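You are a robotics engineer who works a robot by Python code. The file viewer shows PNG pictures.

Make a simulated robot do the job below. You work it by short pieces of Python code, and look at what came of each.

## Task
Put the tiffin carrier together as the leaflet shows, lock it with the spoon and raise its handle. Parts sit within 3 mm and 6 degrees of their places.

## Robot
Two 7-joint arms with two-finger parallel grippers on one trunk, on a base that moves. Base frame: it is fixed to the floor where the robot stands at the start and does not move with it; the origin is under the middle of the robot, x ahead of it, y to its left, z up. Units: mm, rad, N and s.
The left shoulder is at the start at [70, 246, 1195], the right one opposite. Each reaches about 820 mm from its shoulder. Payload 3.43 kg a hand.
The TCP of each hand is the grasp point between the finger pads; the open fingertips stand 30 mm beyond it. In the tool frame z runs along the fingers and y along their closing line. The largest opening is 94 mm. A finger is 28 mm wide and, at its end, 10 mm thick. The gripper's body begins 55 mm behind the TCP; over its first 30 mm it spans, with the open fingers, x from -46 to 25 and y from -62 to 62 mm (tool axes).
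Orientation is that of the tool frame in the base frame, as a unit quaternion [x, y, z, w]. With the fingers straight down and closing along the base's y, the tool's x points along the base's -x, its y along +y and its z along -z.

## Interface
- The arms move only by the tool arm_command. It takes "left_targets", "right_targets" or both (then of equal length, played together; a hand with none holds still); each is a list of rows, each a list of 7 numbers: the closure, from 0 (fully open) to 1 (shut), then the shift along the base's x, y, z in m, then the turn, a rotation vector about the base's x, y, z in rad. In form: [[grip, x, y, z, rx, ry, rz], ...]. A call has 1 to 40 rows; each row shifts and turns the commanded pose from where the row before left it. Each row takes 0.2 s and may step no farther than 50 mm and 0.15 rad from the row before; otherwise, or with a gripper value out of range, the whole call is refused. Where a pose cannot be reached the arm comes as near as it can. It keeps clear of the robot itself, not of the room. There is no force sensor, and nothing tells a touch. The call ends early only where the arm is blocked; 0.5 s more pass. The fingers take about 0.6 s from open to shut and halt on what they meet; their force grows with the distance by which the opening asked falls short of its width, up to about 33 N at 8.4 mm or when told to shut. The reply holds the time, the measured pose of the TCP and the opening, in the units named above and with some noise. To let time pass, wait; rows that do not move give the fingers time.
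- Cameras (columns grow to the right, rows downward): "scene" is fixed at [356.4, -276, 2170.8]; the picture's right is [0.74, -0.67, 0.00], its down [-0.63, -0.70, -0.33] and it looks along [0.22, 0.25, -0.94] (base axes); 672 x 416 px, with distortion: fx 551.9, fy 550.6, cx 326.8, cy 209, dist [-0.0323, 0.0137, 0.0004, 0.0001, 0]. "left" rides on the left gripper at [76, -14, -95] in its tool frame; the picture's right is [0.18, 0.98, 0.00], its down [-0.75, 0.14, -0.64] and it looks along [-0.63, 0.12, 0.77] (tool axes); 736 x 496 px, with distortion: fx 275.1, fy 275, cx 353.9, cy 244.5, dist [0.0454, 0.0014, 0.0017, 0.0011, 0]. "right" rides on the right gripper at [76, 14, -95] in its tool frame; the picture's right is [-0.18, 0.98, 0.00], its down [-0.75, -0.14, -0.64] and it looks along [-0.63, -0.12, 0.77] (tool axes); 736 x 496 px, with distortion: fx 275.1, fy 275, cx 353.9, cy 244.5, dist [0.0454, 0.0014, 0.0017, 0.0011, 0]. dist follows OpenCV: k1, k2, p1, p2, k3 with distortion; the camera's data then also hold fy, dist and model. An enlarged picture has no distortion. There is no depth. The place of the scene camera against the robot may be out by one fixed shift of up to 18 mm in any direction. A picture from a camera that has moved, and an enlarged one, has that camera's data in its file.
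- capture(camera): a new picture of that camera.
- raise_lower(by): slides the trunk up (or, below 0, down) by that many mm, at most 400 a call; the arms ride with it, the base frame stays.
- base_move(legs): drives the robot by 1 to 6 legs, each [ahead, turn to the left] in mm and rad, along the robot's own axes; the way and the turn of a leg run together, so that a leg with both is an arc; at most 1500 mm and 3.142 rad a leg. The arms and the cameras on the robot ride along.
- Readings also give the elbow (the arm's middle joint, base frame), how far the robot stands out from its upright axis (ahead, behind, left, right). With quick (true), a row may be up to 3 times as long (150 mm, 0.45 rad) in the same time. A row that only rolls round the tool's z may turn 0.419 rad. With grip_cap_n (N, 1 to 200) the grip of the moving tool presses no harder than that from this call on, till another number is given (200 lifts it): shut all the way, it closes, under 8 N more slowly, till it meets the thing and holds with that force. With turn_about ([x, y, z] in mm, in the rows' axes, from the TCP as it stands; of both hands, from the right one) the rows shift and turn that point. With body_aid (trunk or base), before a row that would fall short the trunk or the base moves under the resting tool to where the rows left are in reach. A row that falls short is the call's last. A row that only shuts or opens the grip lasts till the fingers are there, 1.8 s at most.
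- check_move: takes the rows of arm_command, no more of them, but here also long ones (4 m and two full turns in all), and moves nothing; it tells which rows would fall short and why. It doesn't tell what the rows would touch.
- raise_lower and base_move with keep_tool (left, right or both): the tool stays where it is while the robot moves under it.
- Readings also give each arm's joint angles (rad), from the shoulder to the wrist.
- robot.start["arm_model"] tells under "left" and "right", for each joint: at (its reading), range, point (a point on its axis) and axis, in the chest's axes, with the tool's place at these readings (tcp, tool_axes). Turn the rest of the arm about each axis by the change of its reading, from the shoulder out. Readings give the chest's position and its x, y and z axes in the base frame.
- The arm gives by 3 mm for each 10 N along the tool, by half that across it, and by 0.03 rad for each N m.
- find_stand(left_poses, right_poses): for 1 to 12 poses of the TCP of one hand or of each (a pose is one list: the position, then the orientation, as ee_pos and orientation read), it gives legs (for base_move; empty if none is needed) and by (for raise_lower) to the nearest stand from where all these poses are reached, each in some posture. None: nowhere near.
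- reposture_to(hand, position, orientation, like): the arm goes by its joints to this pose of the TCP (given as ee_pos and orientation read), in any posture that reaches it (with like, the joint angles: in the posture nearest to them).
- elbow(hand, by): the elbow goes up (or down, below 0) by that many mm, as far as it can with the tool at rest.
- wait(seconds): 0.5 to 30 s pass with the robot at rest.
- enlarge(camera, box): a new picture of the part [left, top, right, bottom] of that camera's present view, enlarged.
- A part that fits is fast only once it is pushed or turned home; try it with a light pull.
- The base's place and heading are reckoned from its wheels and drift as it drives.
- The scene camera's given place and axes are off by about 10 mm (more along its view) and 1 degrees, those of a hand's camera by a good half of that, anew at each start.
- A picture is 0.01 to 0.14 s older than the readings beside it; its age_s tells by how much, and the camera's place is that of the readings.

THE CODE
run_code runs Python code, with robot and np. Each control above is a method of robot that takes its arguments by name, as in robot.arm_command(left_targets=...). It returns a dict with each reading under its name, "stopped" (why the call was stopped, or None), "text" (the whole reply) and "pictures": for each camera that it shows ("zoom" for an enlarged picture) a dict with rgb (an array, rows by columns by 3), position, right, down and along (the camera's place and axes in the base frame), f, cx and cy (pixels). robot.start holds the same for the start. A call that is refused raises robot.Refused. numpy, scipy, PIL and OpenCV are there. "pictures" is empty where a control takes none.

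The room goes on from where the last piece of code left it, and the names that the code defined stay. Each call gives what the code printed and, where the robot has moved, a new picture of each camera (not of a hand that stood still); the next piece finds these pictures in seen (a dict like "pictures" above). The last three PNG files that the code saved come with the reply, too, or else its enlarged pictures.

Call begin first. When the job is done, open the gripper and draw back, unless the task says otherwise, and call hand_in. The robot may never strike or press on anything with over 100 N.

Request:
begin()

```text
The code runs in /workdir/runs/start0.
time: 0.0
left_ee_pos: [497.7, 303.9, 1158.6]
left_orientation: [0.0, 1.0, 0.0, 0.001]
left_opening: 94.0
left_joint angles: [2.827, -0.044, -0.192, 1.702, 0.489, -1.346, 0.162]
left_elbow: [187.9, 239.5, 1460.4]
right_ee_pos: [341.1, -108.2, 1189.7]
right_orientation: [0.0, 1.0, 0.001, -0.001]
right_opening: 93.7
right_joint angles: [2.543, 0.726, 1.196, 2.131, 1.759, 1.812, -2.473]
right_elbow: [211.7, -418.8, 1382.8]
trunk travel left (down, up): [-775.0, 65.0]
robot x, y, heading: [-2.5, 0.4, -0.001]
stands out: [543.0, 272.0, 366.0, 490.0]
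chest position: [-0.4, -0.1, 1193.9]
chest axes: [[1.0, 0.0, -0.0001], [0.0, 1.0, 0.0], [0.0001, 0.0, 1.0]]
at 0 s; pictures: scene, right, left
```

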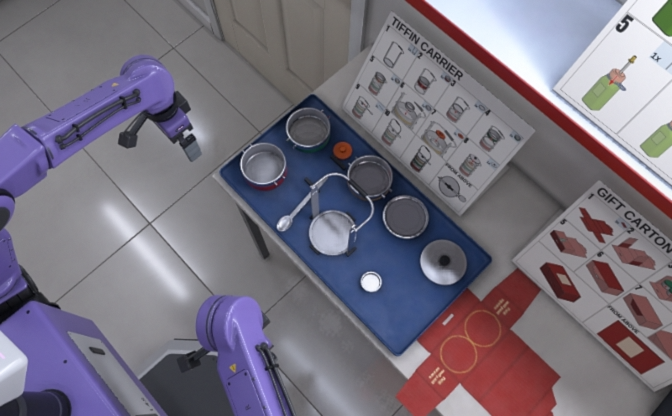

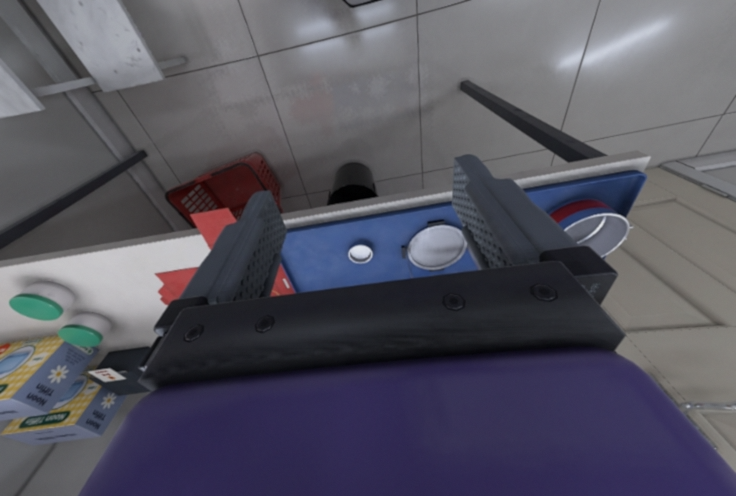

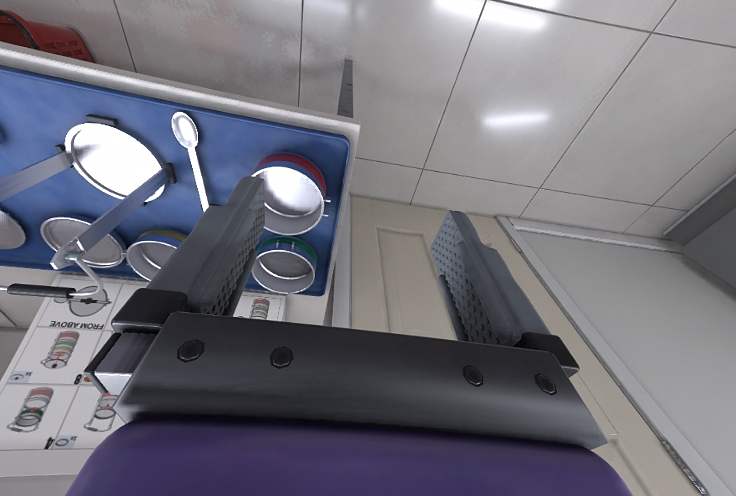

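```python
from PIL import Image
import cv2
print(robot.start.keys())
print(robot.start['arm_model'])
for k,v in robot.start['pictures'].items():
    print(k,{a:b for a,b in v.items() if a!='rgb'})
r=robot.enlarge(camera='scene',box=[335,5,545,220])
print(r['text'])
z=r['pictures']['zoom']; print(z['rgb'].shape,{a:b for a,b in z.items() if a!='rgb'})
Image.fromarray(z['rgb']).save('a.png')
r=robot.enlarge(camera='scene',box=[210,90,500,360])
z=r['pictures']['zoom']
Image.fromarray(z['rgb']).save('b.png')
```

```text
dict_keys(['stopped', 'text', 'time', 'left_ee_pos', 'left_orientation', 'left_opening', 'left_joint angles', 'left_elbow', 'right_ee_pos', 'right_orientation', 'right_opening', 'right_joint angles', 'right_elbow', 'trunk travel left (down, up)', 'robot x, y, heading', 'stands out', 'chest position', 'chest axes', 'pictures', 'arm_model'])
{'left': {'at': [2.82743, -0.04294, -0.19251, 1.70117, 0.48869, -1.34582, 0.16266], 'range': [[-1.15192, 2.96706], [-0.40143, 2.56563], [-2.56563, 2.56563], [0.03491, 2.51327], [-2.86234, 2.86234], [-2.86234, 2.86234], [-3.00197, 3.00197]], 'point': [[69.9, 177.1, 0.1], [69.9, 246.3, 0.1], [96.7, 242.6, 82.6], [187.0, 239.5, 266.4], [294.7, 259.9, 248.7], [496.7, 304.3, 154.0], [496.7, 304.3, 99.0]], 'axis': [[0.0, -1.0, 0.0], [-0.9511, 0.0, 0.3089], [-0.3086, 0.0428, -0.9502], [-0.169, 0.9806, 0.0991], [-0.888, -0.1951, 0.4164], [-0.1411, -0.8545, 0.5], [-0.0012, 0.0, 1.0]], 'slides': [False, False, False, False, False, False, False], 'tcp': [496.9, 304.3, -36.0], 'tool_axes': [[-1.0, 0.0002, -0.0012], [0.0002, 1.0, 0.0], [0.0012, 0.0, -1.0]]}, 'right': {'at': [2.54312, 0.72571, 1.19573, 2.13052, 1.75894, 1.81252, -2.47313], 'range': [[-1.15192, 2.96706], [-0.40143, 2.56563], [-2.56563, 2.56563], [0.03491, 2.51327], [-2.86234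, 2.86234], [-2.86234, 2.86234], [-3.00197, 3.00197]], 'point': [[69.9, -177.1, 0.1], [69.9, -246.3, 0.1], [106.5, -303.9, 53.8], [211.1, -417.8, 188.1], [267.0, -322.7, 200.8], [341.5, -108.4, 184.8], [341.6, -108.4, 129.8]], 'axis': [[0.0, -1.0, 0.0], [0.8263, 0.0, -0.5632], [0.4213, -0.6637, 0.6181], [-0.632, 0.274, 0.725], [0.3275, 0.9422, -0.0706], [-0.536, 0.6797, -0.5007], [0.0009, -0.0001, -1.0]], 'slides': [False, False, False, False, False, False, False], 'tcp': [341.7, -108.4, -5.2], 'tool_axes': [[-1.0, 0.0003, -0.0009], [0.0003, 1.0, -0.0001], [0.0009, -0.0001, -1.0]]}}
scene {'position': array([ 356.4, -276. , 2170.8]), 'right': array([ 0.7418, -0.6707,  0.    ]), 'down': array([-0.6324, -0.6994, -0.333 ]), 'along': array([ 0.2234,  0.247 , -0.9429]), 'f': 551.9, 'cx': 326.8, 'cy': 209.0, 'fy': 550.6, 'dist': array([-0.0323,  0.0137,  0.0004,  0.0001,  0.    ]), 'model': 'radial', 'age_s': 0.035}
right {'position': array([ 265.2,  -94.9, 1284.3]), 'right': array([0.1837, 0.983 , 0.001 ]), 'down': array([ 0.7538, -0.1415,  0.6418]), 'along': array([ 0.631 , -0.1172, -0.7669]), 'f': 275.1, 'cx': 353.9, 'cy': 244.5, 'fy': 275.0, 'dist': array([0.0454, 0.0014, 0.0017, 0.0011, 0.    ]), 'model': 'radial', 'age_s': 0.025}
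left {'position': array([ 421.2,  289.1, 1252.2]), 'right': array([-1.828e-01,  9.832e-01, -8.000e-04]), 'down': array([0.7533, 0.1406, 0.6424]), 'along': array([ 0.6317,  0.1168, -0.7664]), 'f': 275.1, 'cx': 353.9, 'cy': 244.5, 'fy': 275.0, 'dist': array([0.0454, 0.0014, 0.0017, 0.0011, 0.    ]), 'model': 'radial', 'age_s': 0.033}
1.91 times; it has an f, cx and cy of its own
(416, 672, 3) {'position': array([ 356.4, -276. , 2170.8]), 'right': array([ 0.7418, -0.6707,  0.    ]), 'down': array([-0.6324, -0.6994, -0.333 ]), 'along': array([ 0.2234,  0.247 , -0.9429]), 'f': 1056.3, 'cx': 117.4, 'cy': 394.8, 'age_s': 0.035}
at 0 s; pictures: a.png, b.png
```

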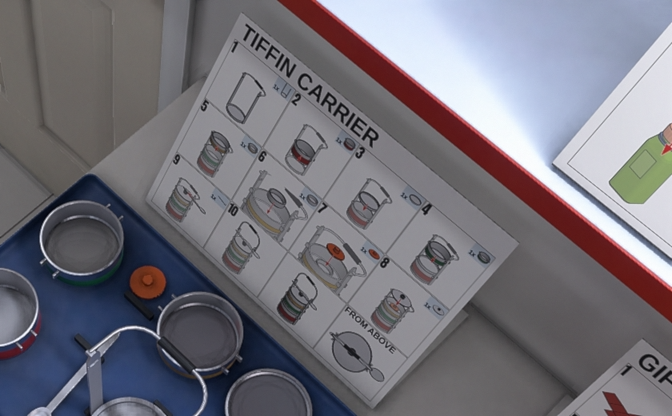

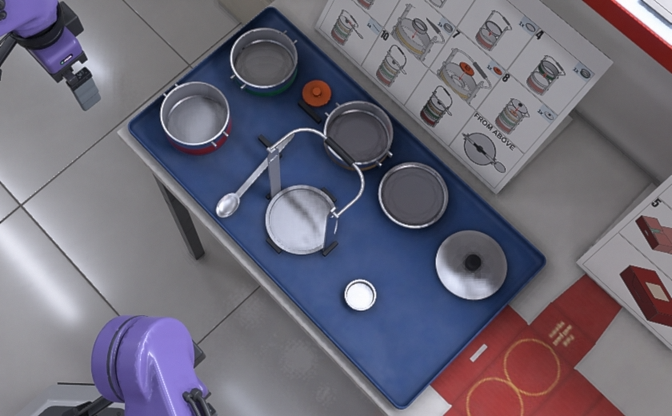

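```python
def zoom(cam,box,name=None):
    r=robot.enlarge(camera=cam,box=box); z=r['pictures']['zoom']
    if name: Image.fromarray(z['rgb']).save(name)
    return z
# build a 6x mosaic of the leaflet
def mosaic(cam,x0,y0,x1,y1,W=112,H=69,s=6):
    out=np.zeros((int((y1-y0)*s),int((x1-x0)*s),3),np.uint8)
    base=robot.start['pictures'][cam]
    for y in range(y0,y1,H-8):
        for x in range(x0,x1,W-8):
            z=zoom(cam,[x,y,x+W,y+H])
            # undistorted coords
            k=z['f']/base['f']
            # map out pixel -> ideal base pixel -> zoom pixel
            X,Y=np.meshgrid(np.arange(out.shape[1]),np.arange(out.shape[0]))
            u=(X/s+x0-base['cx'])*k+z['cx']; v=(Y/s+y0-base['cy'])*k+z['cy']
            m=(u>=1)&(u<z['rgb'].shape[1]-2)&(v>=1)&(v<z['rgb'].shape[0]-2)
            o=cv2.remap(z['rgb'],u.astype(np.float32),v.astype(np.float32),cv2.INTER_CUBIC)
            out[m]=o[m]
    return out
M=mosaic('scene',335,5,545,220)
Image.fromarray(M).save('a.png')
src=np.float32([[391-335,11-5],[535-335,131-5],[459-335,215-5],[342-335,108-5]])*6
dst=np.float32([[0,0],[1400,0],[1400,1000],[0,1000]])
Wp=cv2.warpPerspective(M,cv2.getPerspectiveTransform(src,dst),(1400,1000),flags=cv2.INTER_CUBIC)
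Image.fromarray(np.clip(Wp*1.4,0,255).astype(np.uint8)).save('b.png')
```

```text
at 0 s; pictures: a.png, b.png
```

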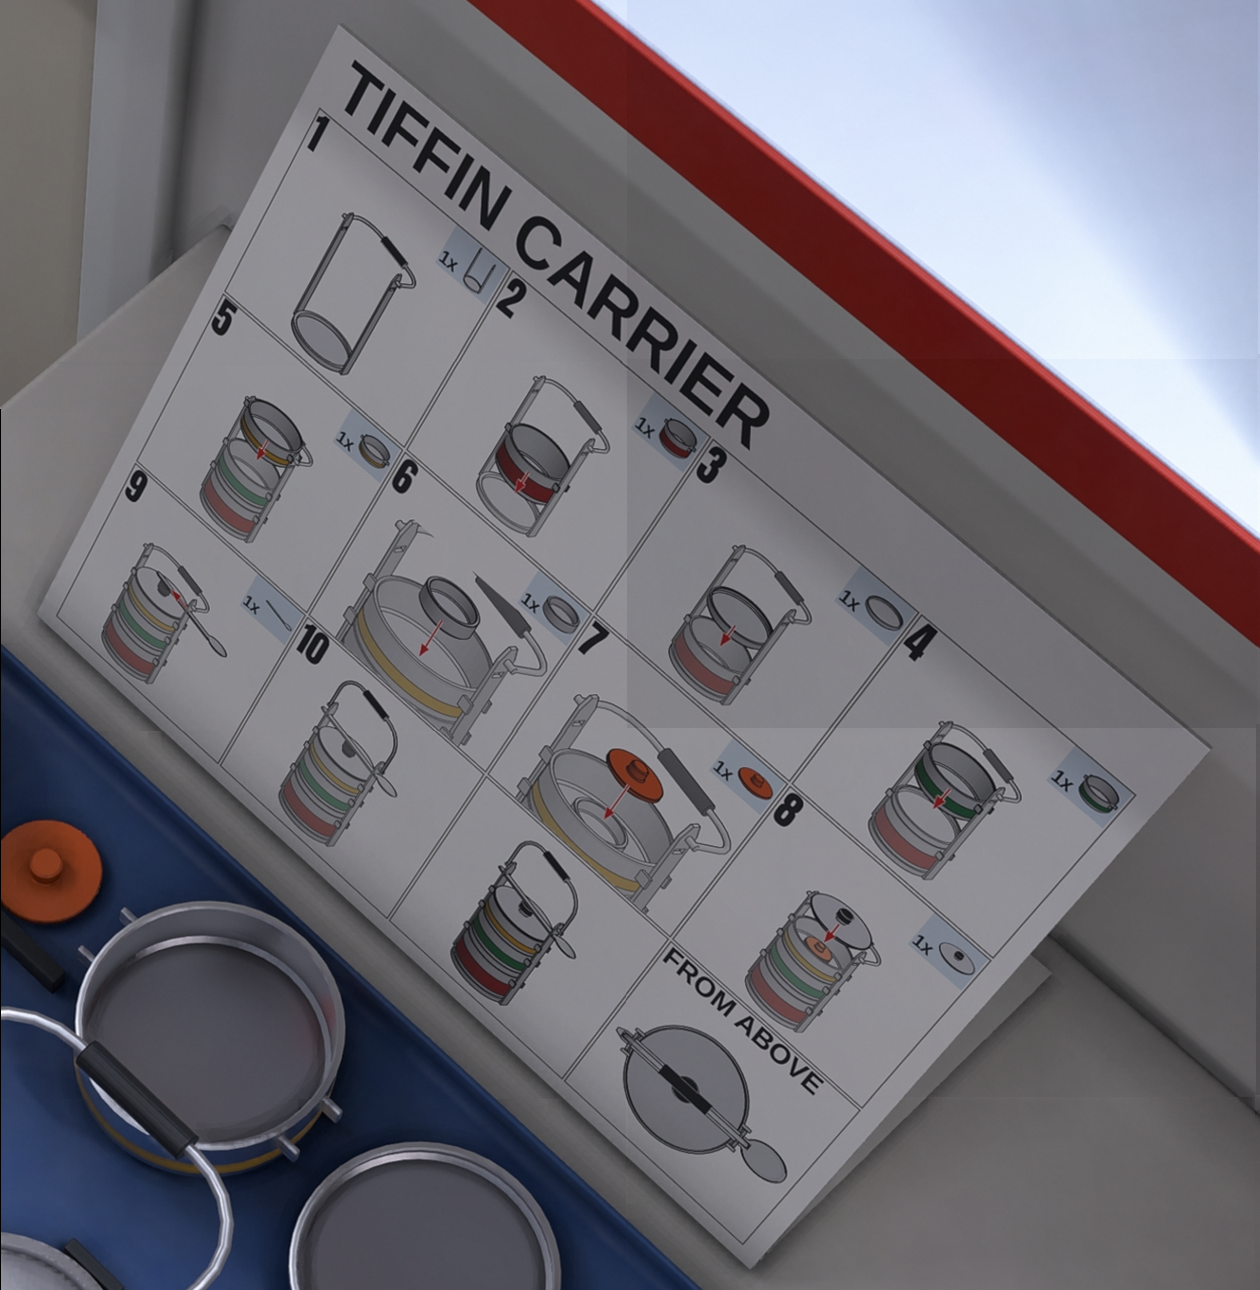

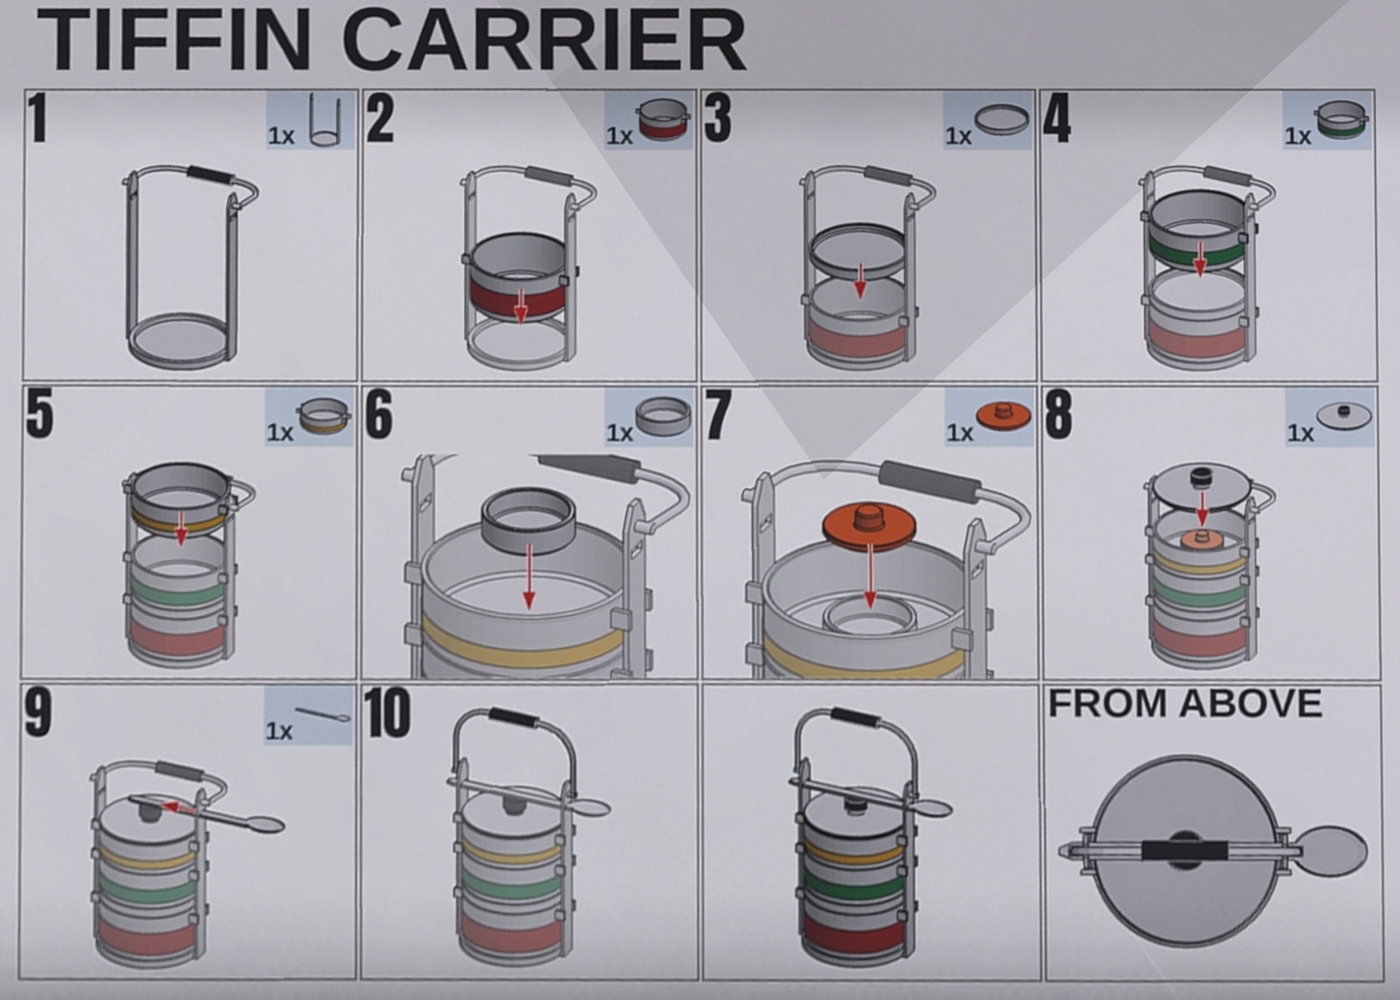

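```python
M2=mosaic('scene',215,90,495,320)
Image.fromarray(np.clip(M2*1.2,0,255).astype(np.uint8)).save('a.png')
```

```text
at 0 s; pictures: a.png
```

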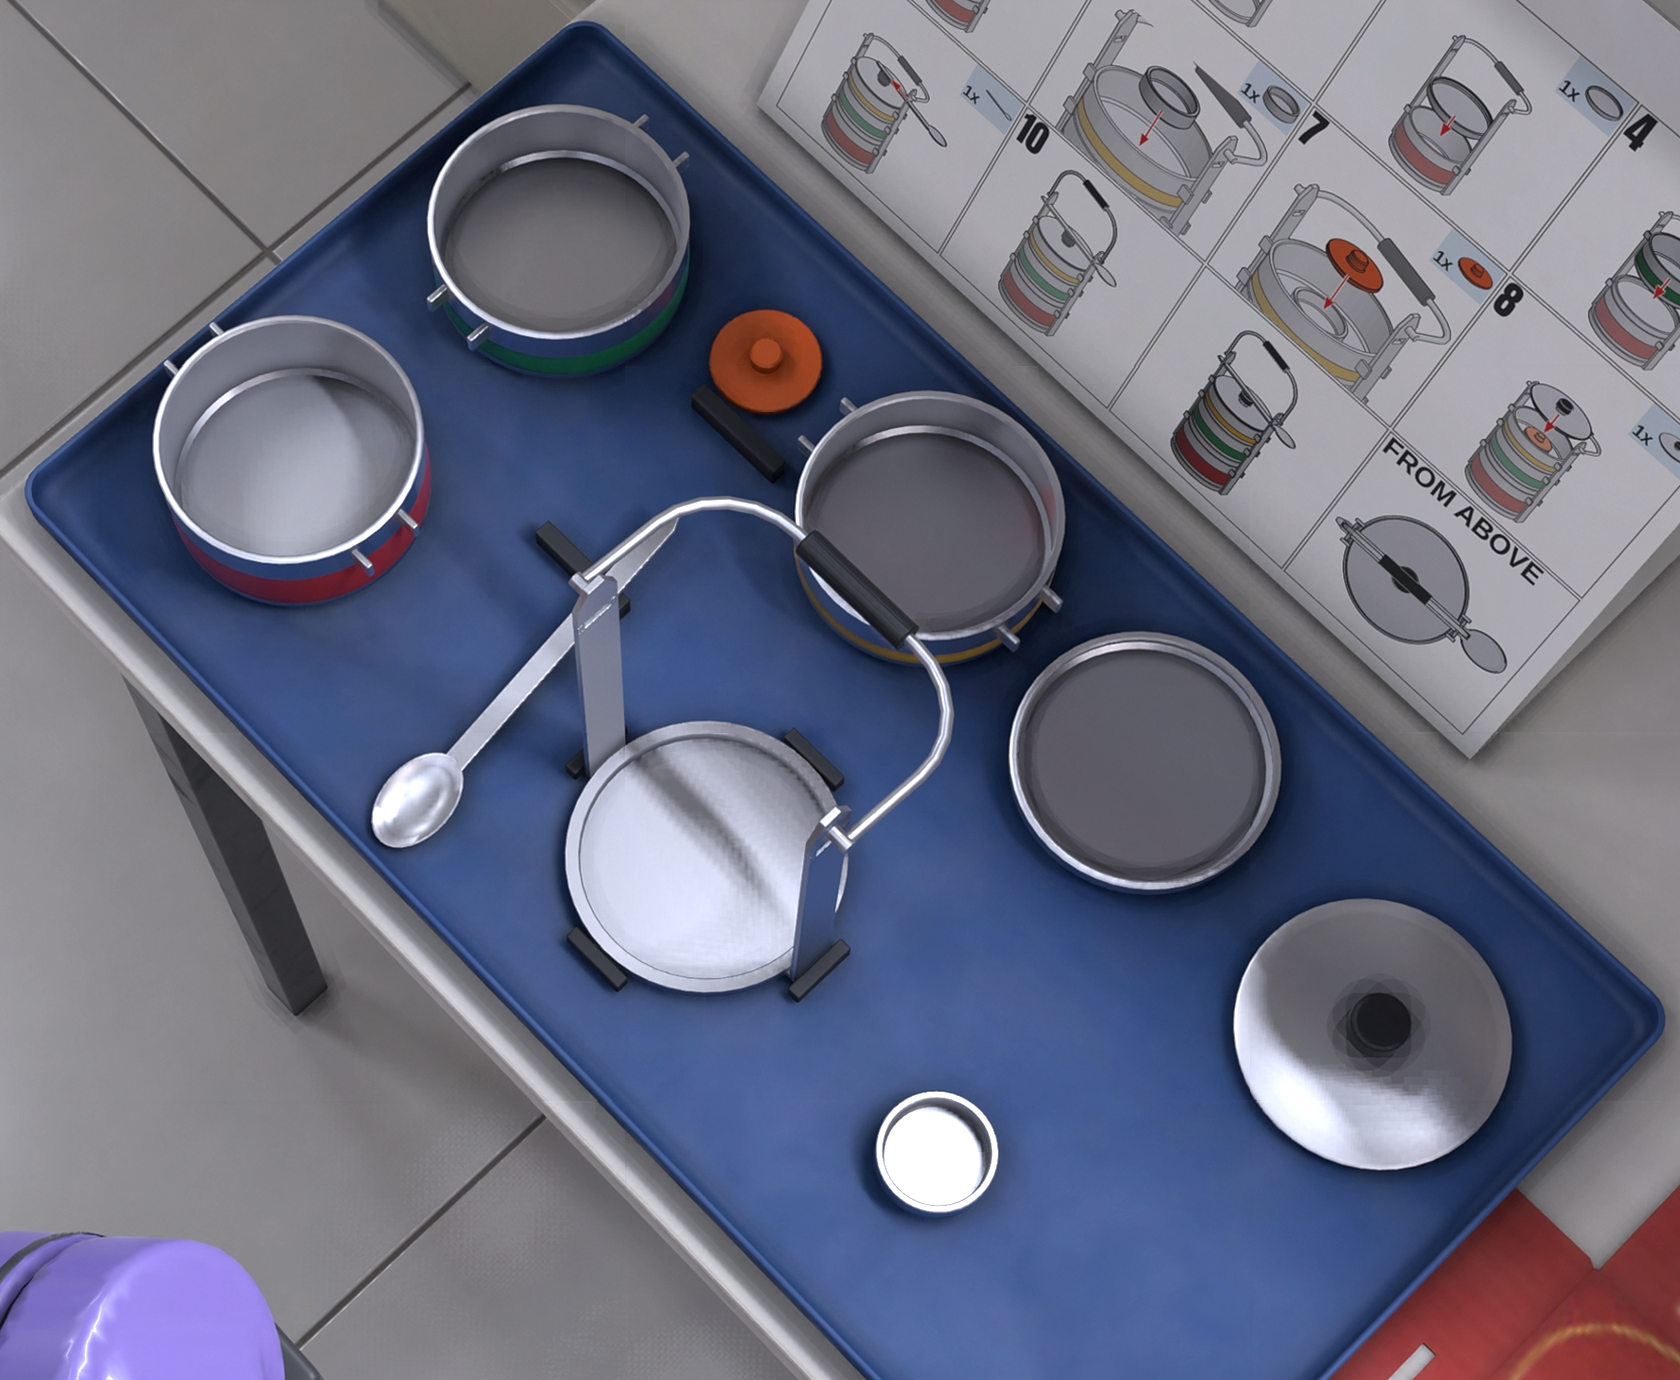

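```python
import time
from scipy.spatial.transform import Rotation as Rot
from scipy.optimize import least_squares
np.set_printoptions(precision=2,suppress=True,linewidth=150)
def camR(c):
    R=np.array([c['right'],c['down'],c['along']],float)
    U,S,Vt=np.linalg.svd(R); return U@Vt
def camK(c):
    return np.array([[c['f'],0,c['cx']],[0,c.get('fy',c['f']),c['cy']],[0,0,1.]])
def ray(c,u,v):
    d=np.array(c.get('dist',np.zeros(5)),float)
    p=cv2.undistortPoints(np.array([[[u,v]]],float),camK(c),d)[0,0]
    r=camR(c).T@np.array([p[0],p[1],1.]); return np.array(c['position'],float),r/np.linalg.norm(r)
def proj(c,P):
    P=np.atleast_2d(np.array(P,float)); Q=(P-np.array(c['position']))@camR(c).T
    d=np.array(c.get('dist',np.zeros(5)),float)
    return cv2.projectPoints(Q,np.zeros(3),np.zeros(3),camK(c),d)[0][:,0]
def onz(c,u,v,z):
    o,r=ray(c,u,v); return o+r*(z-o[2])/r[2]
def tri(*obs):
    A=np.zeros((3,3));b=np.zeros(3);rs=[]
    for c,u,v in obs:
        o,r=ray(c,u,v);Mx=np.eye(3)-np.outer(r,r);A+=Mx;b+=Mx@o;rs.append((o,Mx))
    P=np.linalg.solve(A,b); return P,[round(float(np.linalg.norm(Mx@(P-o))),1) for o,Mx in rs]
S0=robot.start['pictures']['scene'];L0=robot.start['pictures']['left'];R0=robot.start['pictures']['right']
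SM={k:v for k,v in S0.items() if k not in('dist','rgb','fy')}
SM['f']=S0['f']*6;SM['cx']=(S0['cx']-215)*6;SM['cy']=(S0['cy']-90)*6
print('spoon bowl',tri((SM,417,800),(L0,184,129)))
print('frame base',tri((SM,707,857),(L0,116,162),(R0,438,246)))
print('cup',tri((SM,937,1152),(R0,360,252)))
print('green',tri((SM,558,222),(L0,283,271)))
print('red',tri((SM,289,440),(L0,287,201)))
```

```text
spoon bowl (array([564.09, 102.19, 894.99]), [6.7, 6.7])
frame base (array([632.79,   3.02, 884.33]), [3.2, 5.7, 4.7])
cup (array([ 615.64, -146.41,  884.57]), [1.6, 1.6])
green (array([756.84, 236.52, 939.98]), [2.7, 2.7])
red (array([613.22, 236.99, 947.97]), [3.4, 3.4])
at 0 s; pictures: none, as the robot has not moved
```

```python
zoom('scene',[105,70,225,170],'a.png')
print(tri((SM,840,825),(L0,57,266)), )
for n,(u,v) in dict(green=(558,222),red=(289,440),yellow=(930,515),plate=(1145,760),lid=(1372,1033),cap=(766,361),cup=(937,1152)).items():
    print(n,onz(SM,u,v,{'green':935,'red':940,'yellow':930}.get(n,895)))
r=robot.base_move(legs=[[140,0]])
print(r['text'])
```

```text
(array([ 681.48,  -22.94, 1003.83]), [36.3, 36.3])
green [760.38 241.   935.  ]
red [612.11 237.92 940.  ]
yellow [785.86  42.02 930.  ]
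plate [788.34 -85.82 895.  ]
lid [ 774.49 -226.79  895.  ]
cap [795.21 149.   895.  ]
cup [ 614.09 -145.99  895.  ]
time: 1.8
left_ee_pos: [638.2, 305.0, 1157.1]
left_orientation: [0.0, 1.0, 0.0, -0.001]
left_opening: 94.0
left_joint angles: [2.827, -0.044, -0.192, 1.702, 0.489, -1.346, 0.162]
left_elbow: [325.7, 241.2, 1462.3]
right_ee_pos: [484.6, -106.6, 1188.4]
right_orientation: [0.0, 1.0, 0.001, -0.002]
right_opening: 93.7
right_joint angles: [2.543, 0.726, 1.196, 2.131, 1.759, 1.812, -2.473]
right_elbow: [350.0, -414.1, 1382.9]
trunk travel left (down, up): [-775.0, 65.0]
robot x, y, heading: [139.9, 0.4, 0.0]
stands out: [546.0, 272.0, 366.0, 490.0]
chest position: [142.6, 1.1, 1195.1]
chest axes: [[1.0, 0.0006, -0.002], [-0.0006, 1.0, 0.0], [0.002, 0.0, 1.0]]
at 2 s; pictures: scene, right, left, a.png
```

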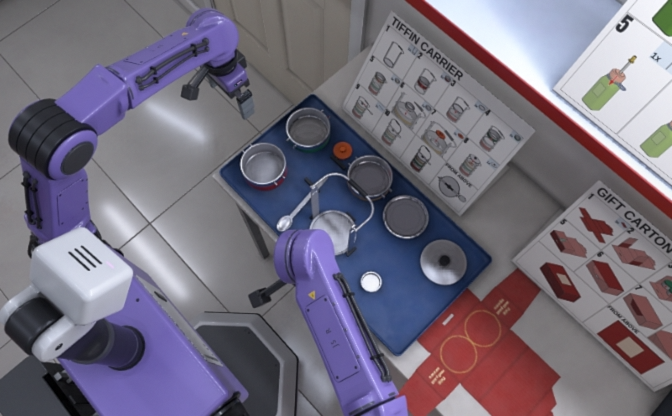

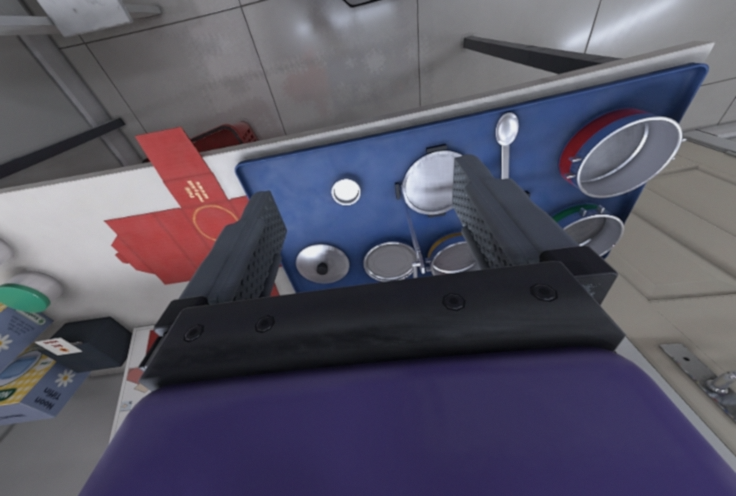

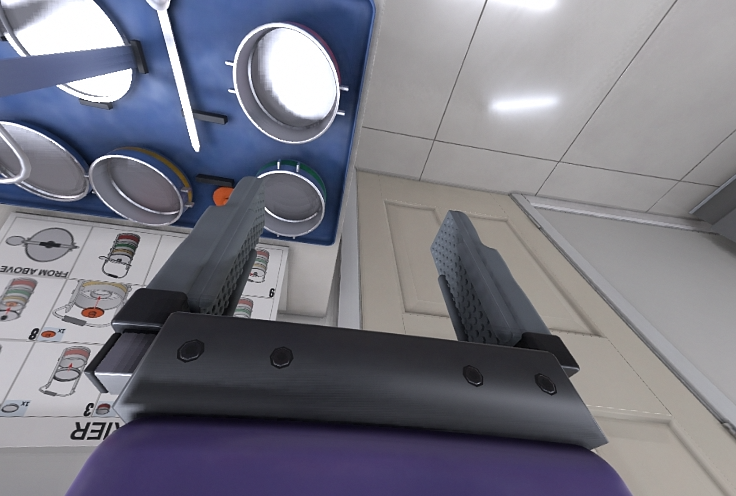

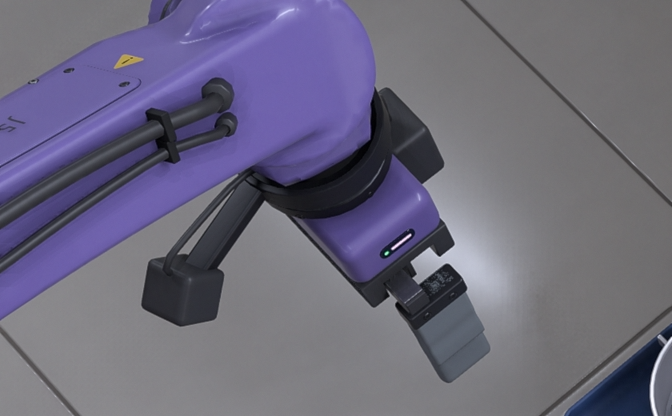

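```python
def readavg(n=4):
    rs=[robot.wait(seconds=0.5) for i in range(n)]
    out={}
    for h in('left','right'):
        P=np.array([r[h+'_ee_pos'] for r in rs]); Q=Rot.from_quat([r[h+'_orientation'] for r in rs])
        out[h]=(P.mean(0),Q.mean(),P.std(0),np.mean([r[h+'_opening'] for r in rs]),(Q*Q.mean().inv()).as_rotvec().std(0))
    return out,rs
o,rs=readavg(12)
for h in o: print(h,o[h][0],o[h][1].as_quat()*1000,o[h][2],o[h][3],o[h][4]*1000)
print([r['robot x, y, heading'] for r in rs])
print(rs[0]['left_ee_pos'],rs[0]['left_orientation'],rs[0]['left_joint angles'])
for i in range(3):
    r=robot.capture(camera='left'); c=r['pictures']['left']; print(list(r.keys()),c['position'],c['along']*1000)
for i in range(3):
    c=zoom('left',[100,50,300,200]); print(c['position'],c['along']*1000,c['f'],c['cx'],c['cy'],c['rgb'].shape)
```

```text
left [ 636.24  304.53 1158.49] [    0.   -1000.       0.      -0.92] [0.33 0.15 0.1 ] 94.0 [0.   0.55 0.  ]
right [ 481.79 -108.16 1189.22] [   0. 1000.    1.   -1.] [0.03 0.47 0.25] 93.7 [0. 0. 0.]
[[139.7, 0.4, 0.0], [139.7, 0.4, 0.0], [139.8, 0.4, 0.0], [139.8, 0.4, 0.0], [139.8, 0.4, 0.0], [139.8, 0.4, 0.0], [139.8, 0.4, 0.0], [139.8, 0.4, 0.0], [139.8, 0.4, 0.0], [139.8, 0.4, 0.0], [139.8, 0.4, 0.0], [139.8, 0.4, 0.0]]
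[637.2, 304.2, 1158.2] [0.0, 1.0, 0.0, 0.0] [2.827, -0.044, -0.192, 1.702, 0.489, -1.346, 0.162]
['stopped', 'text', 'taken', 'pictures'] [ 560.8  289.1 1252. ] [ 632.2  118.1 -765.8]
['stopped', 'text', 'taken', 'pictures'] [ 560.8  289.1 1252. ] [ 632.2  118.1 -765.8]
['stopped', 'text', 'taken', 'pictures'] [ 560.8  289.1 1252. ] [ 632.2  118.1 -765.8]
[ 560.8  289.1 1252. ] [ 632.2  118.1 -765.8] 931.4 873.0 646.0 (499, 736, 3)
[ 560.8  289.1 1252. ] [ 632.2  118.1 -765.8] 931.4 873.0 646.0 (499, 736, 3)
[ 560.8  289.1 1252. ] [ 632.2  118.1 -765.8] 931.4 873.0 646.0 (499, 736, 3)
at 8 s; pictures: scene, 046_zoom.png, 047_zoom.png, 048_zoom.png
```

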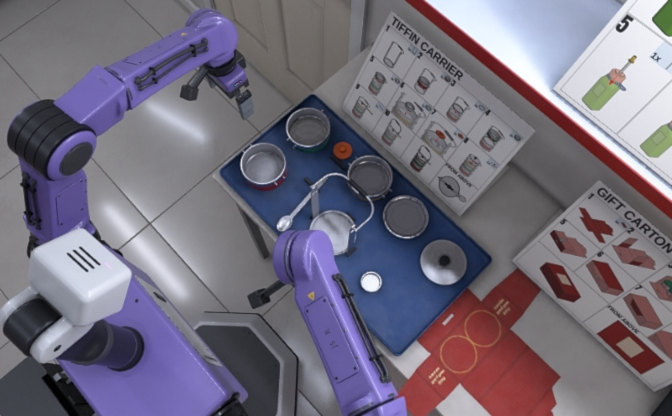

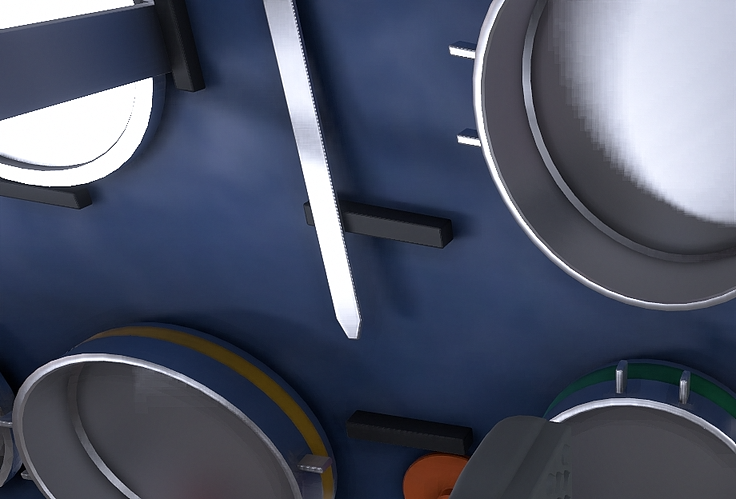

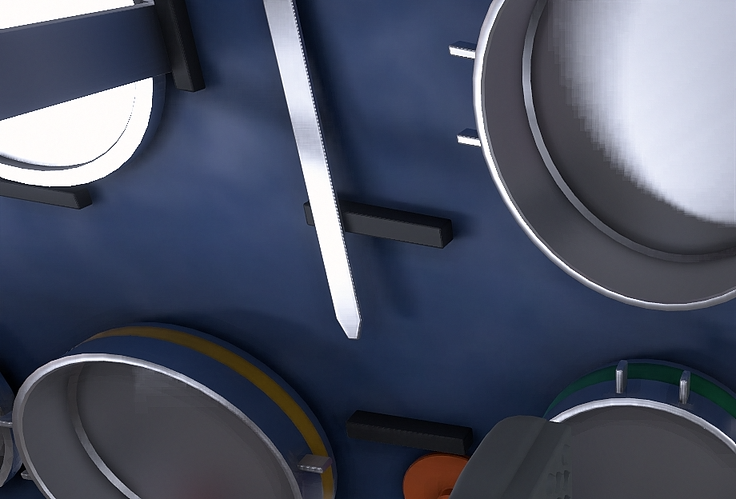

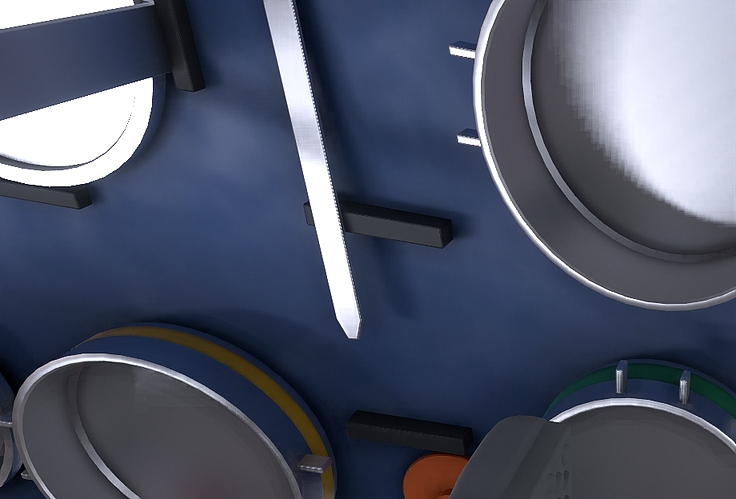

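```python
import pickle
o,rs=readavg(2)
CMD={h:[o[h][0].copy(),o[h][1],0.0] for h in o}
LAST={'r':rs[-1]}
DOWN=Rot.from_quat([0,1,0,0])
def ori(yaw=0,pitch=0,roll=0):
    # degrees; pitch>0: fingers lean ahead (+x before yaw); roll about x before yaw
    return Rot.from_euler('z',yaw,degrees=True)*Rot.from_euler('x',roll,degrees=True)*Rot.from_euler('y',-pitch,degrees=True)*DOWN
def rows_to(h,pos=None,R=None,grip=None,step=30,ang=0.1,start=None):
    p0,R0_,g0=start or CMD[h]
    pos=p0 if pos is None else np.array(pos,float); R=R0_ if R is None else R; g=g0 if grip is None else grip
    d=pos-p0; w=(R*R0_.inv()).as_rotvec()
    n=int(max(1,np.ceil(np.linalg.norm(d)/step),np.ceil(np.linalg.norm(w)/ang)))
    return [[g,*(d/n/1000),*(w/n)] for i in range(n)],[pos,R,g]
def show(h,r=None):
    r=r or LAST['r']; p=np.array(r[h+'_ee_pos']); R=Rot.from_quat(r[h+'_orientation'])
    print(h,'pos',p,'err',p-CMD[h][0],'rot err deg',np.degrees((R*CMD[h][1].inv()).as_rotvec()),'open',r[h+'_opening'],'stopped',r['stopped'])
def go(h,pos=None,R=None,grip=None,step=30,ang=0.1,quiet=False,check=True,**kw):
    rows,new=rows_to(h,pos,R,grip,step,ang)
    rows=[[float(x) for x in row] for row in rows]
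    if check:
        rr,_=rows_to(h,pos,R,grip,max(step,40),max(ang,0.14))
        t=robot.check_move(**{h+'_targets':[[float(x) for x in row] for row in rr[:40]]})['text']
        if 'short' in t and 'none' not in t.lower().split('short')[0] and not t.lower().startswith('all'):
            raise Exception('check: '+t)
    for i in range(0,len(rows),40):
        r=robot.arm_command(**{h+'_targets':rows[i:i+40]},**kw)
        LAST['r']=r
        if r['stopped']:
            print('STOPPED',r['text'])
            CMD[h]=[np.array(r[h+'_ee_pos']),Rot.from_quat(r[h+'_orientation']),new[2]]
            raise Exception('stopped')
    CMD[h]=new
    if not quiet: show(h)
    return r
def chk(h,pos=None,R=None):
    rr,_=rows_to(h,pos,R,None,40,0.14)
    return robot.check_move(**{h+'_targets':[[float(x) for x in row] for row in rr[:40]]})
r=chk('left',[600,150,1200],ori(0,0)); print(r)
r=chk('left',[1100,150,1200],ori(0,0)); print(r)
```

```text
{'stopped': None, 'text': 'every row is in reach', 'every row is in reach': '', 'pictures': {}}
{'stopped': None, 'text': 'left hand would fall short: row 6, 7, 8, 9, 10, 11, 12, 13 (row 6: the arm is stretched; short by 40.0 mm and 0.0 rad; no clear posture reaches the last pose from here; it does with the base 450.0 mm ahead and 0.0 to the left; with body_aid the robot looks for a place from which the rows are in reach)', 'left hand would fall short': 'row 6, 7, 8, 9, 10, 11, 12, 13 (row 6: the arm is stretched; short by 40.0 mm and 0.0 rad; no clear posture reaches the last pose from here; it does with the base 450.0 mm ahead and 0.0 to the left; with body_aid the robot looks for a place from which the rows are in reach)', 'pictures': {}}
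at 9 s; pictures: scene
```

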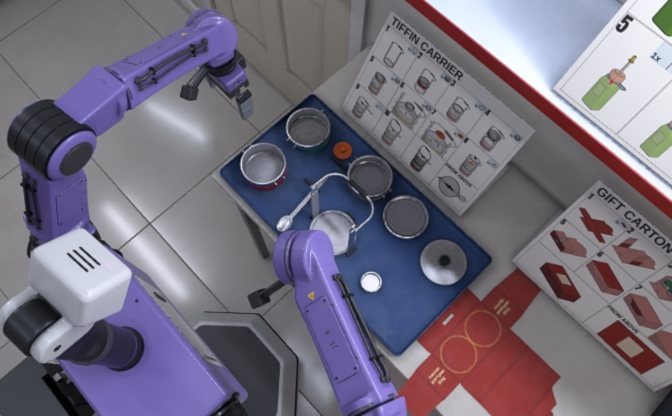

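```python
def go(h,pos=None,R=None,grip=None,step=30,ang=0.1,quiet=False,check=True,**kw):
    rows,new=rows_to(h,pos,R,grip,step,ang)
    rows=[[float(x) for x in row] for row in rows]
    if check:
        t=chk(h,pos,R)['text']
        if not t.startswith('every row'): raise Exception('check: '+t)
    for i in range(0,len(rows),40):
        r=robot.arm_command(**{h+'_targets':rows[i:i+40]},**kw)
        LAST['r']=r
        if r['stopped']:
            print('STOPPED',r['text'])
            CMD[h]=[np.array(r[h+'_ee_pos']),Rot.from_quat(r[h+'_orientation']),new[2]]
            raise Exception('stopped')
    CMD[h]=new
    if not quiet: show(h)
    return r
def hires(cam,s=2,box=None):
    base=robot.start['pictures'][cam]; Hh,Ww=base['rgb'].shape[:2]
    x0,y0,x1,y1=[int(v) for v in (box or [0,0,Ww,Hh])]
    x0=max(x0,0);y0=max(y0,0);x1=min(x1,Ww);y1=min(y1,Hh)
    W=int(Ww/s);H=int(Hh/s)
    out=np.zeros((int((y1-y0)*s),int((x1-x0)*s),3),np.uint8)
    X,Y=np.meshgrid(np.arange(out.shape[1]),np.arange(out.shape[0]))
    nx=1 if x1-x0<=W else int(np.ceil((x1-x0-W)/(W*0.88)))+1; ny=1 if y1-y0<=H else int(np.ceil((y1-y0-H)/(H*0.88)))+1
    for y in np.linspace(y0,y1-H,ny) if ny>1 else [min(y0,Hh-H)]:
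        for x in np.linspace(x0,x1-W,nx) if nx>1 else [min(x0,Ww-W)]:
            x=int(x);y=int(y)
            z=zoom(cam,[x,y,x+W,y+H]); k=z['f']/base['f']
            u=(X/s+x0-base['cx'])*k+z['cx']; v=(Y/s+y0-base['cy'])*k+z['cy']
            m=(u>=0)&(u<z['rgb'].shape[1]-1)&(v>=0)&(v<z['rgb'].shape[0]-1)
            o=cv2.remap(z['rgb'],u.astype(np.float32),v.astype(np.float32),cv2.INTER_CUBIC)
            out[m]=o[m]
    c={k:z[k] for k in('position','right','down','along')}
    c.update(rgb=out,f=base['f']*s,cx=(base['cx']-x0)*s,cy=(base['cy']-y0)*s,cam=cam)
    return c
V=[]
def view(h,s=2,box=None,name=None):
    r=robot.wait(seconds=0.7); LAST['r']=r
    c=hires(h,s,box)
    if h!='scene':
        c['tp']=np.array(r[h+'_ee_pos']); c['tR']=Rot.from_quat(r[h+'_orientation']); c['cp']=CMD[h][0].copy(); c['cR']=CMD[h][1]
    V.append(c)
    if name: Image.fromarray(c['rgb']).save(name)
    return c
go('right',[520,-330,1190],ori())
t=time.time()
go('left',[620,200,1200],ori(0,0)); view('left',2,None,'a.png')
go('left',[600,20,1220],ori(0,0)); view('left',2,None,'b.png')
go('left',[660,100,1220],ori(-40,-15)); view('left',2,None,'c.png')
print(time.time()-t)
for c in V: print(c['tR'].inv().apply(c['position']-c['tp']), c['cR'].inv().apply(c['position']-c['cp']))
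```

```text
Traceback (most recent call last):
  File "code8", line 45, in <module>
    go('right',[520,-330,1190],ori())
    ~~^^^^^^^^^^^^^^^^^^^^^^^^^^^^^^^
  File "code8", line 6, in go
    if not t.startswith('every row'): raise Exception('check: '+t)
                                      ^^^^^^^^^^^^^^^^^^^^^^^^^^^^
Exception: check: right hand would fall short: row 5, 6 (row 5: joint 1, 7 at its end (1 is at the shoulder); short by 21.0 mm and 0.0 rad; another posture of the arm reaches the last pose; with body_aid the robot looks for a place from which the rows are in reach)
at 9 s; pictures: scene
```

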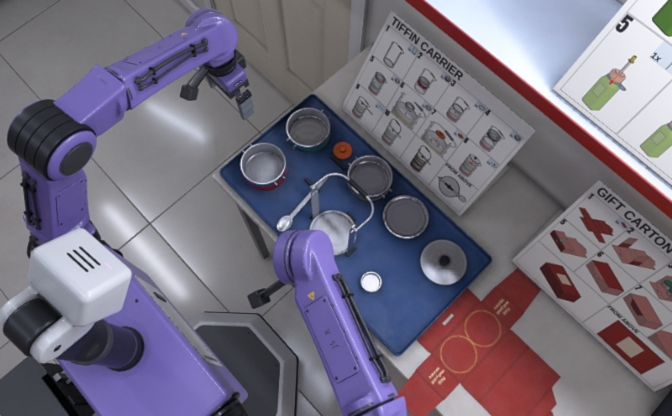

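```python
AM=robot.start['arm_model']
def fk(h,q,chest=None,full=False):
    m=AM[h]; chest=np.array(LAST['r']['chest position']) if chest is None else np.array(chest)
    R=np.eye(3);t=np.zeros(3);pts=[]
    for i in range(7):
        a=np.array(m['axis'][i]);a=a/np.linalg.norm(a);p=np.array(m['point'][i])
        pts.append(R@p+t+chest)
        Ri=Rot.from_rotvec(a*(q[i]-m['at'][i])).as_matrix()
        t=R@(p-Ri@p)+t; R=R@Ri
    P=R@np.array(m['tcp'])+t+chest; Q=Rot.from_matrix(R@np.array(m['tool_axes']).T)
    return (P,Q,np.array(pts)) if full else (P,Q)
def ik(h,pos,R,q0,chest=None,w=0.5):
    rg=np.array(AM[h]['range']);mid=rg.mean(1);half=(rg[:,1]-rg[:,0])/2
    def f(q):
        P,Q=fk(h,q,chest)
        return np.r_[P-pos,(Q*R.inv()).as_rotvec()*300,w*((q-mid)/half)**3]
    s=least_squares(f,np.clip(q0,rg[:,0]+.02,rg[:,1]-.02),bounds=(rg[:,0],rg[:,1]),max_nfev=80)
    return s.x,np.linalg.norm(s.fun[:6]),np.minimum(s.x-rg[:,0],rg[:,1]-s.x).min()
def iks(h,pos,R,chest=None,n=14):
    rg=np.array(AM[h]['range']);out=[];rng=np.random.default_rng(0)
    for i in range(n):
        q,e,m=ik(h,np.array(pos,float),R,rng.uniform(rg[:,0],rg[:,1]),chest)
        if e<2 and all(np.abs(q-o[0]).max()>0.3 for o in out): out.append((q,m,fk(h,q,chest,True)[2][3]))
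    return sorted(out,key=lambda o:-o[1])
print(fk('right',LAST['r']['right_joint angles'])[0])
for p,R in [([520,-330,1190],ori()),([600,-150,1150],ori()),([580,0,940],ori(90)),([580,0,940],ori(-90)),([780,-227,910],ori())]:
    print(p)
    for s in iks('right',p,R): print('   ',s)
```

```text
[ 482.02 -107.95 1188.55]
[520, -330, 1190]
    (array([ 2.37,  1.36,  1.29,  2.07, -0.18, -2.5 ,  1.75]), np.float64(0.35809284993772605), array([ 277.41, -523.18, 1251.4 ]))
    (array([2.18, 1.37, 1.5 , 2.07, 0.9 , 2.58, 2.87]), np.float64(0.12980415629063646), array([ 282.98, -523.59, 1241.86]))
[600, -150, 1150]
    (array([ 2.27,  0.73,  1.18,  1.84, -0.46, -1.87,  1.59]), np.float64(0.675607948481562), array([ 397.35, -417.62, 1336.1 ]))
    (array([ 2.16,  0.75,  1.3 ,  1.84,  1.38,  1.96, -2.75]), np.float64(0.25378832702127907), array([ 406.24, -423.19, 1315.85]))
    (array([ 2.76,  0.35,  0.54,  1.84, -0.13, -1.4 ,  1.05]), np.float64(0.20493946593062695), array([ 336.38, -331.15, 1441.95]))
    (array([ 2.93, -0.08,  0.22,  1.84,  2.82,  1.28,  3.  ]), np.float64(1.4019407856835642e-10), array([ 297.77, -217.19, 1469.97]))
    (array([1.46, 0.67, 2.12, 1.84, 0.32, 2.85, 3.  ]), np.float64(4.440892098500626e-16), array([ 452.41, -406.95, 1182.1 ]))
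[580, 0, 940]
    (array([ 1.8 ,  0.29,  1.16,  1.74, -0.99, -1.42,  0.21]), np.float64(0.6870741807241488), array([ 490.84, -301.44, 1247.78]))
    (array([1.45, 0.37, 1.52, 1.74, 0.87, 1.81, 2.39]), np.float64(0.6155103049741792), array([ 488.89, -321.97, 1157.91]))
    (array([2.08, 0.12, 0.87, 1.74, 1.77, 1.09, 2.55]), np.float64(0.45439424081663393), array([ 473.48, -257.32, 1317.6 ]))
    (array([ 2.21, -0.01,  0.73,  1.74, -0.58, -0.93, -0.18]), np.float64(0.3881550207116066), array([ 455.62, -222.28, 1348.68]))
[580, 0, 940]
    (array([ 1.37,  0.37,  1.6 ,  1.74,  0.78,  1.89, -0.8 ]), np.float64(0.7687161008764524), array([ 485.9 , -322.22, 1139.91]))
    (array([ 2.08,  0.11,  0.86,  1.74,  1.79,  1.09, -0.6 ]), np.float64(0.5136305681417301), array([ 472.77, -255.89, 1319.21]))
    (array([ 2.33, -0.16,  0.6 ,  1.74, -0.31, -0.81,  2.74]), np.float64(0.23856671603259721), array([ 432.78, -182.35, 1370.42]))
    (array([ 1.53,  0.36,  1.43,  1.74, -1.11, -1.71, -2.8 ]), np.float64(0.2032430666261389), array([ 491.36, -320.01, 1179.59]))
[780, -227, 910]
    (array([ 1.71,  0.41,  0.95,  0.99, -0.73, -1.4 ,  0.85]), np.float64(0.8123992732801179), array([ 485.11, -339.47, 1214.39]))
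    (array([ 1.28,  0.48,  1.82,  0.99, -1.26, -1.84,  1.06]), np.float64(0.7425364247557269), array([ 470.72, -355.34, 1123.9 ]))
    (array([ 1.89,  0.2 ,  0.42,  0.99, -0.23, -1.18,  0.6 ]), np.float64(0.6022769447493422), array([ 490.6 , -291.62, 1257.39]))
    (array([1.2 , 0.46, 1.99, 0.99, 0.54, 1.93, 2.97]), np.float64(0.029966042648823077), array([ 467.7 , -350.15, 1106.89]))
at 9 s; pictures: none, as the robot has not moved
```

```python
def sync(h,g=None):
    o,rs=readavg(2); LAST['r']=rs[-1]
    CMD[h]=[o[h][0].copy(),o[h][1],CMD[h][2] if g is None else g]
def repost(h,pos,R,like=None):
    kw={} if like is None else {'like':[float(x) for x in like]}
    r=robot.reposture_to(hand=h,position=[float(x) for x in pos],orientation=[float(x) for x in R.as_quat()],**kw)
    LAST['r']=r; CMD[h]=[np.array(pos,float),R,CMD[h][2]]; show(h); print(r[h+'_joint angles'])
    if r['stopped']: sync(h); raise Exception('stopped '+r['text'])
q,e,m=ik('right',np.array([520,-250,1190.]),ori(),[2.37,1.0,1.1,2.07,-0.2,-2.0,1.5]); print(q,e,m)
repost('right',[520,-250,1190],ori(),q)
t=time.time()
go('left',[620,200,1200],ori(0,0)); view('left',2,None,'a.png')
print(time.time()-t)
```

```text
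[ 2.36  1.16  1.29  2.11 -0.25 -2.27  1.78] 0.0006610351146501882 0.40323479570188736
right pos [ 519.6 -249.6 1190.1] err [-0.4  0.4  0.1] rot err deg [ 0.23 -0.11  0.23] open 93.7 stopped None
[2.403, 1.161, 1.251, 2.112, -0.258, -2.241, 1.754]
left pos [ 619.6  200.5 1199.8] err [-0.4  0.5 -0.2] rot err deg [0. 0. 0.] open 94.0 stopped None
32.0225088596344
at 16 s; pictures: scene, right, left, a.png
```

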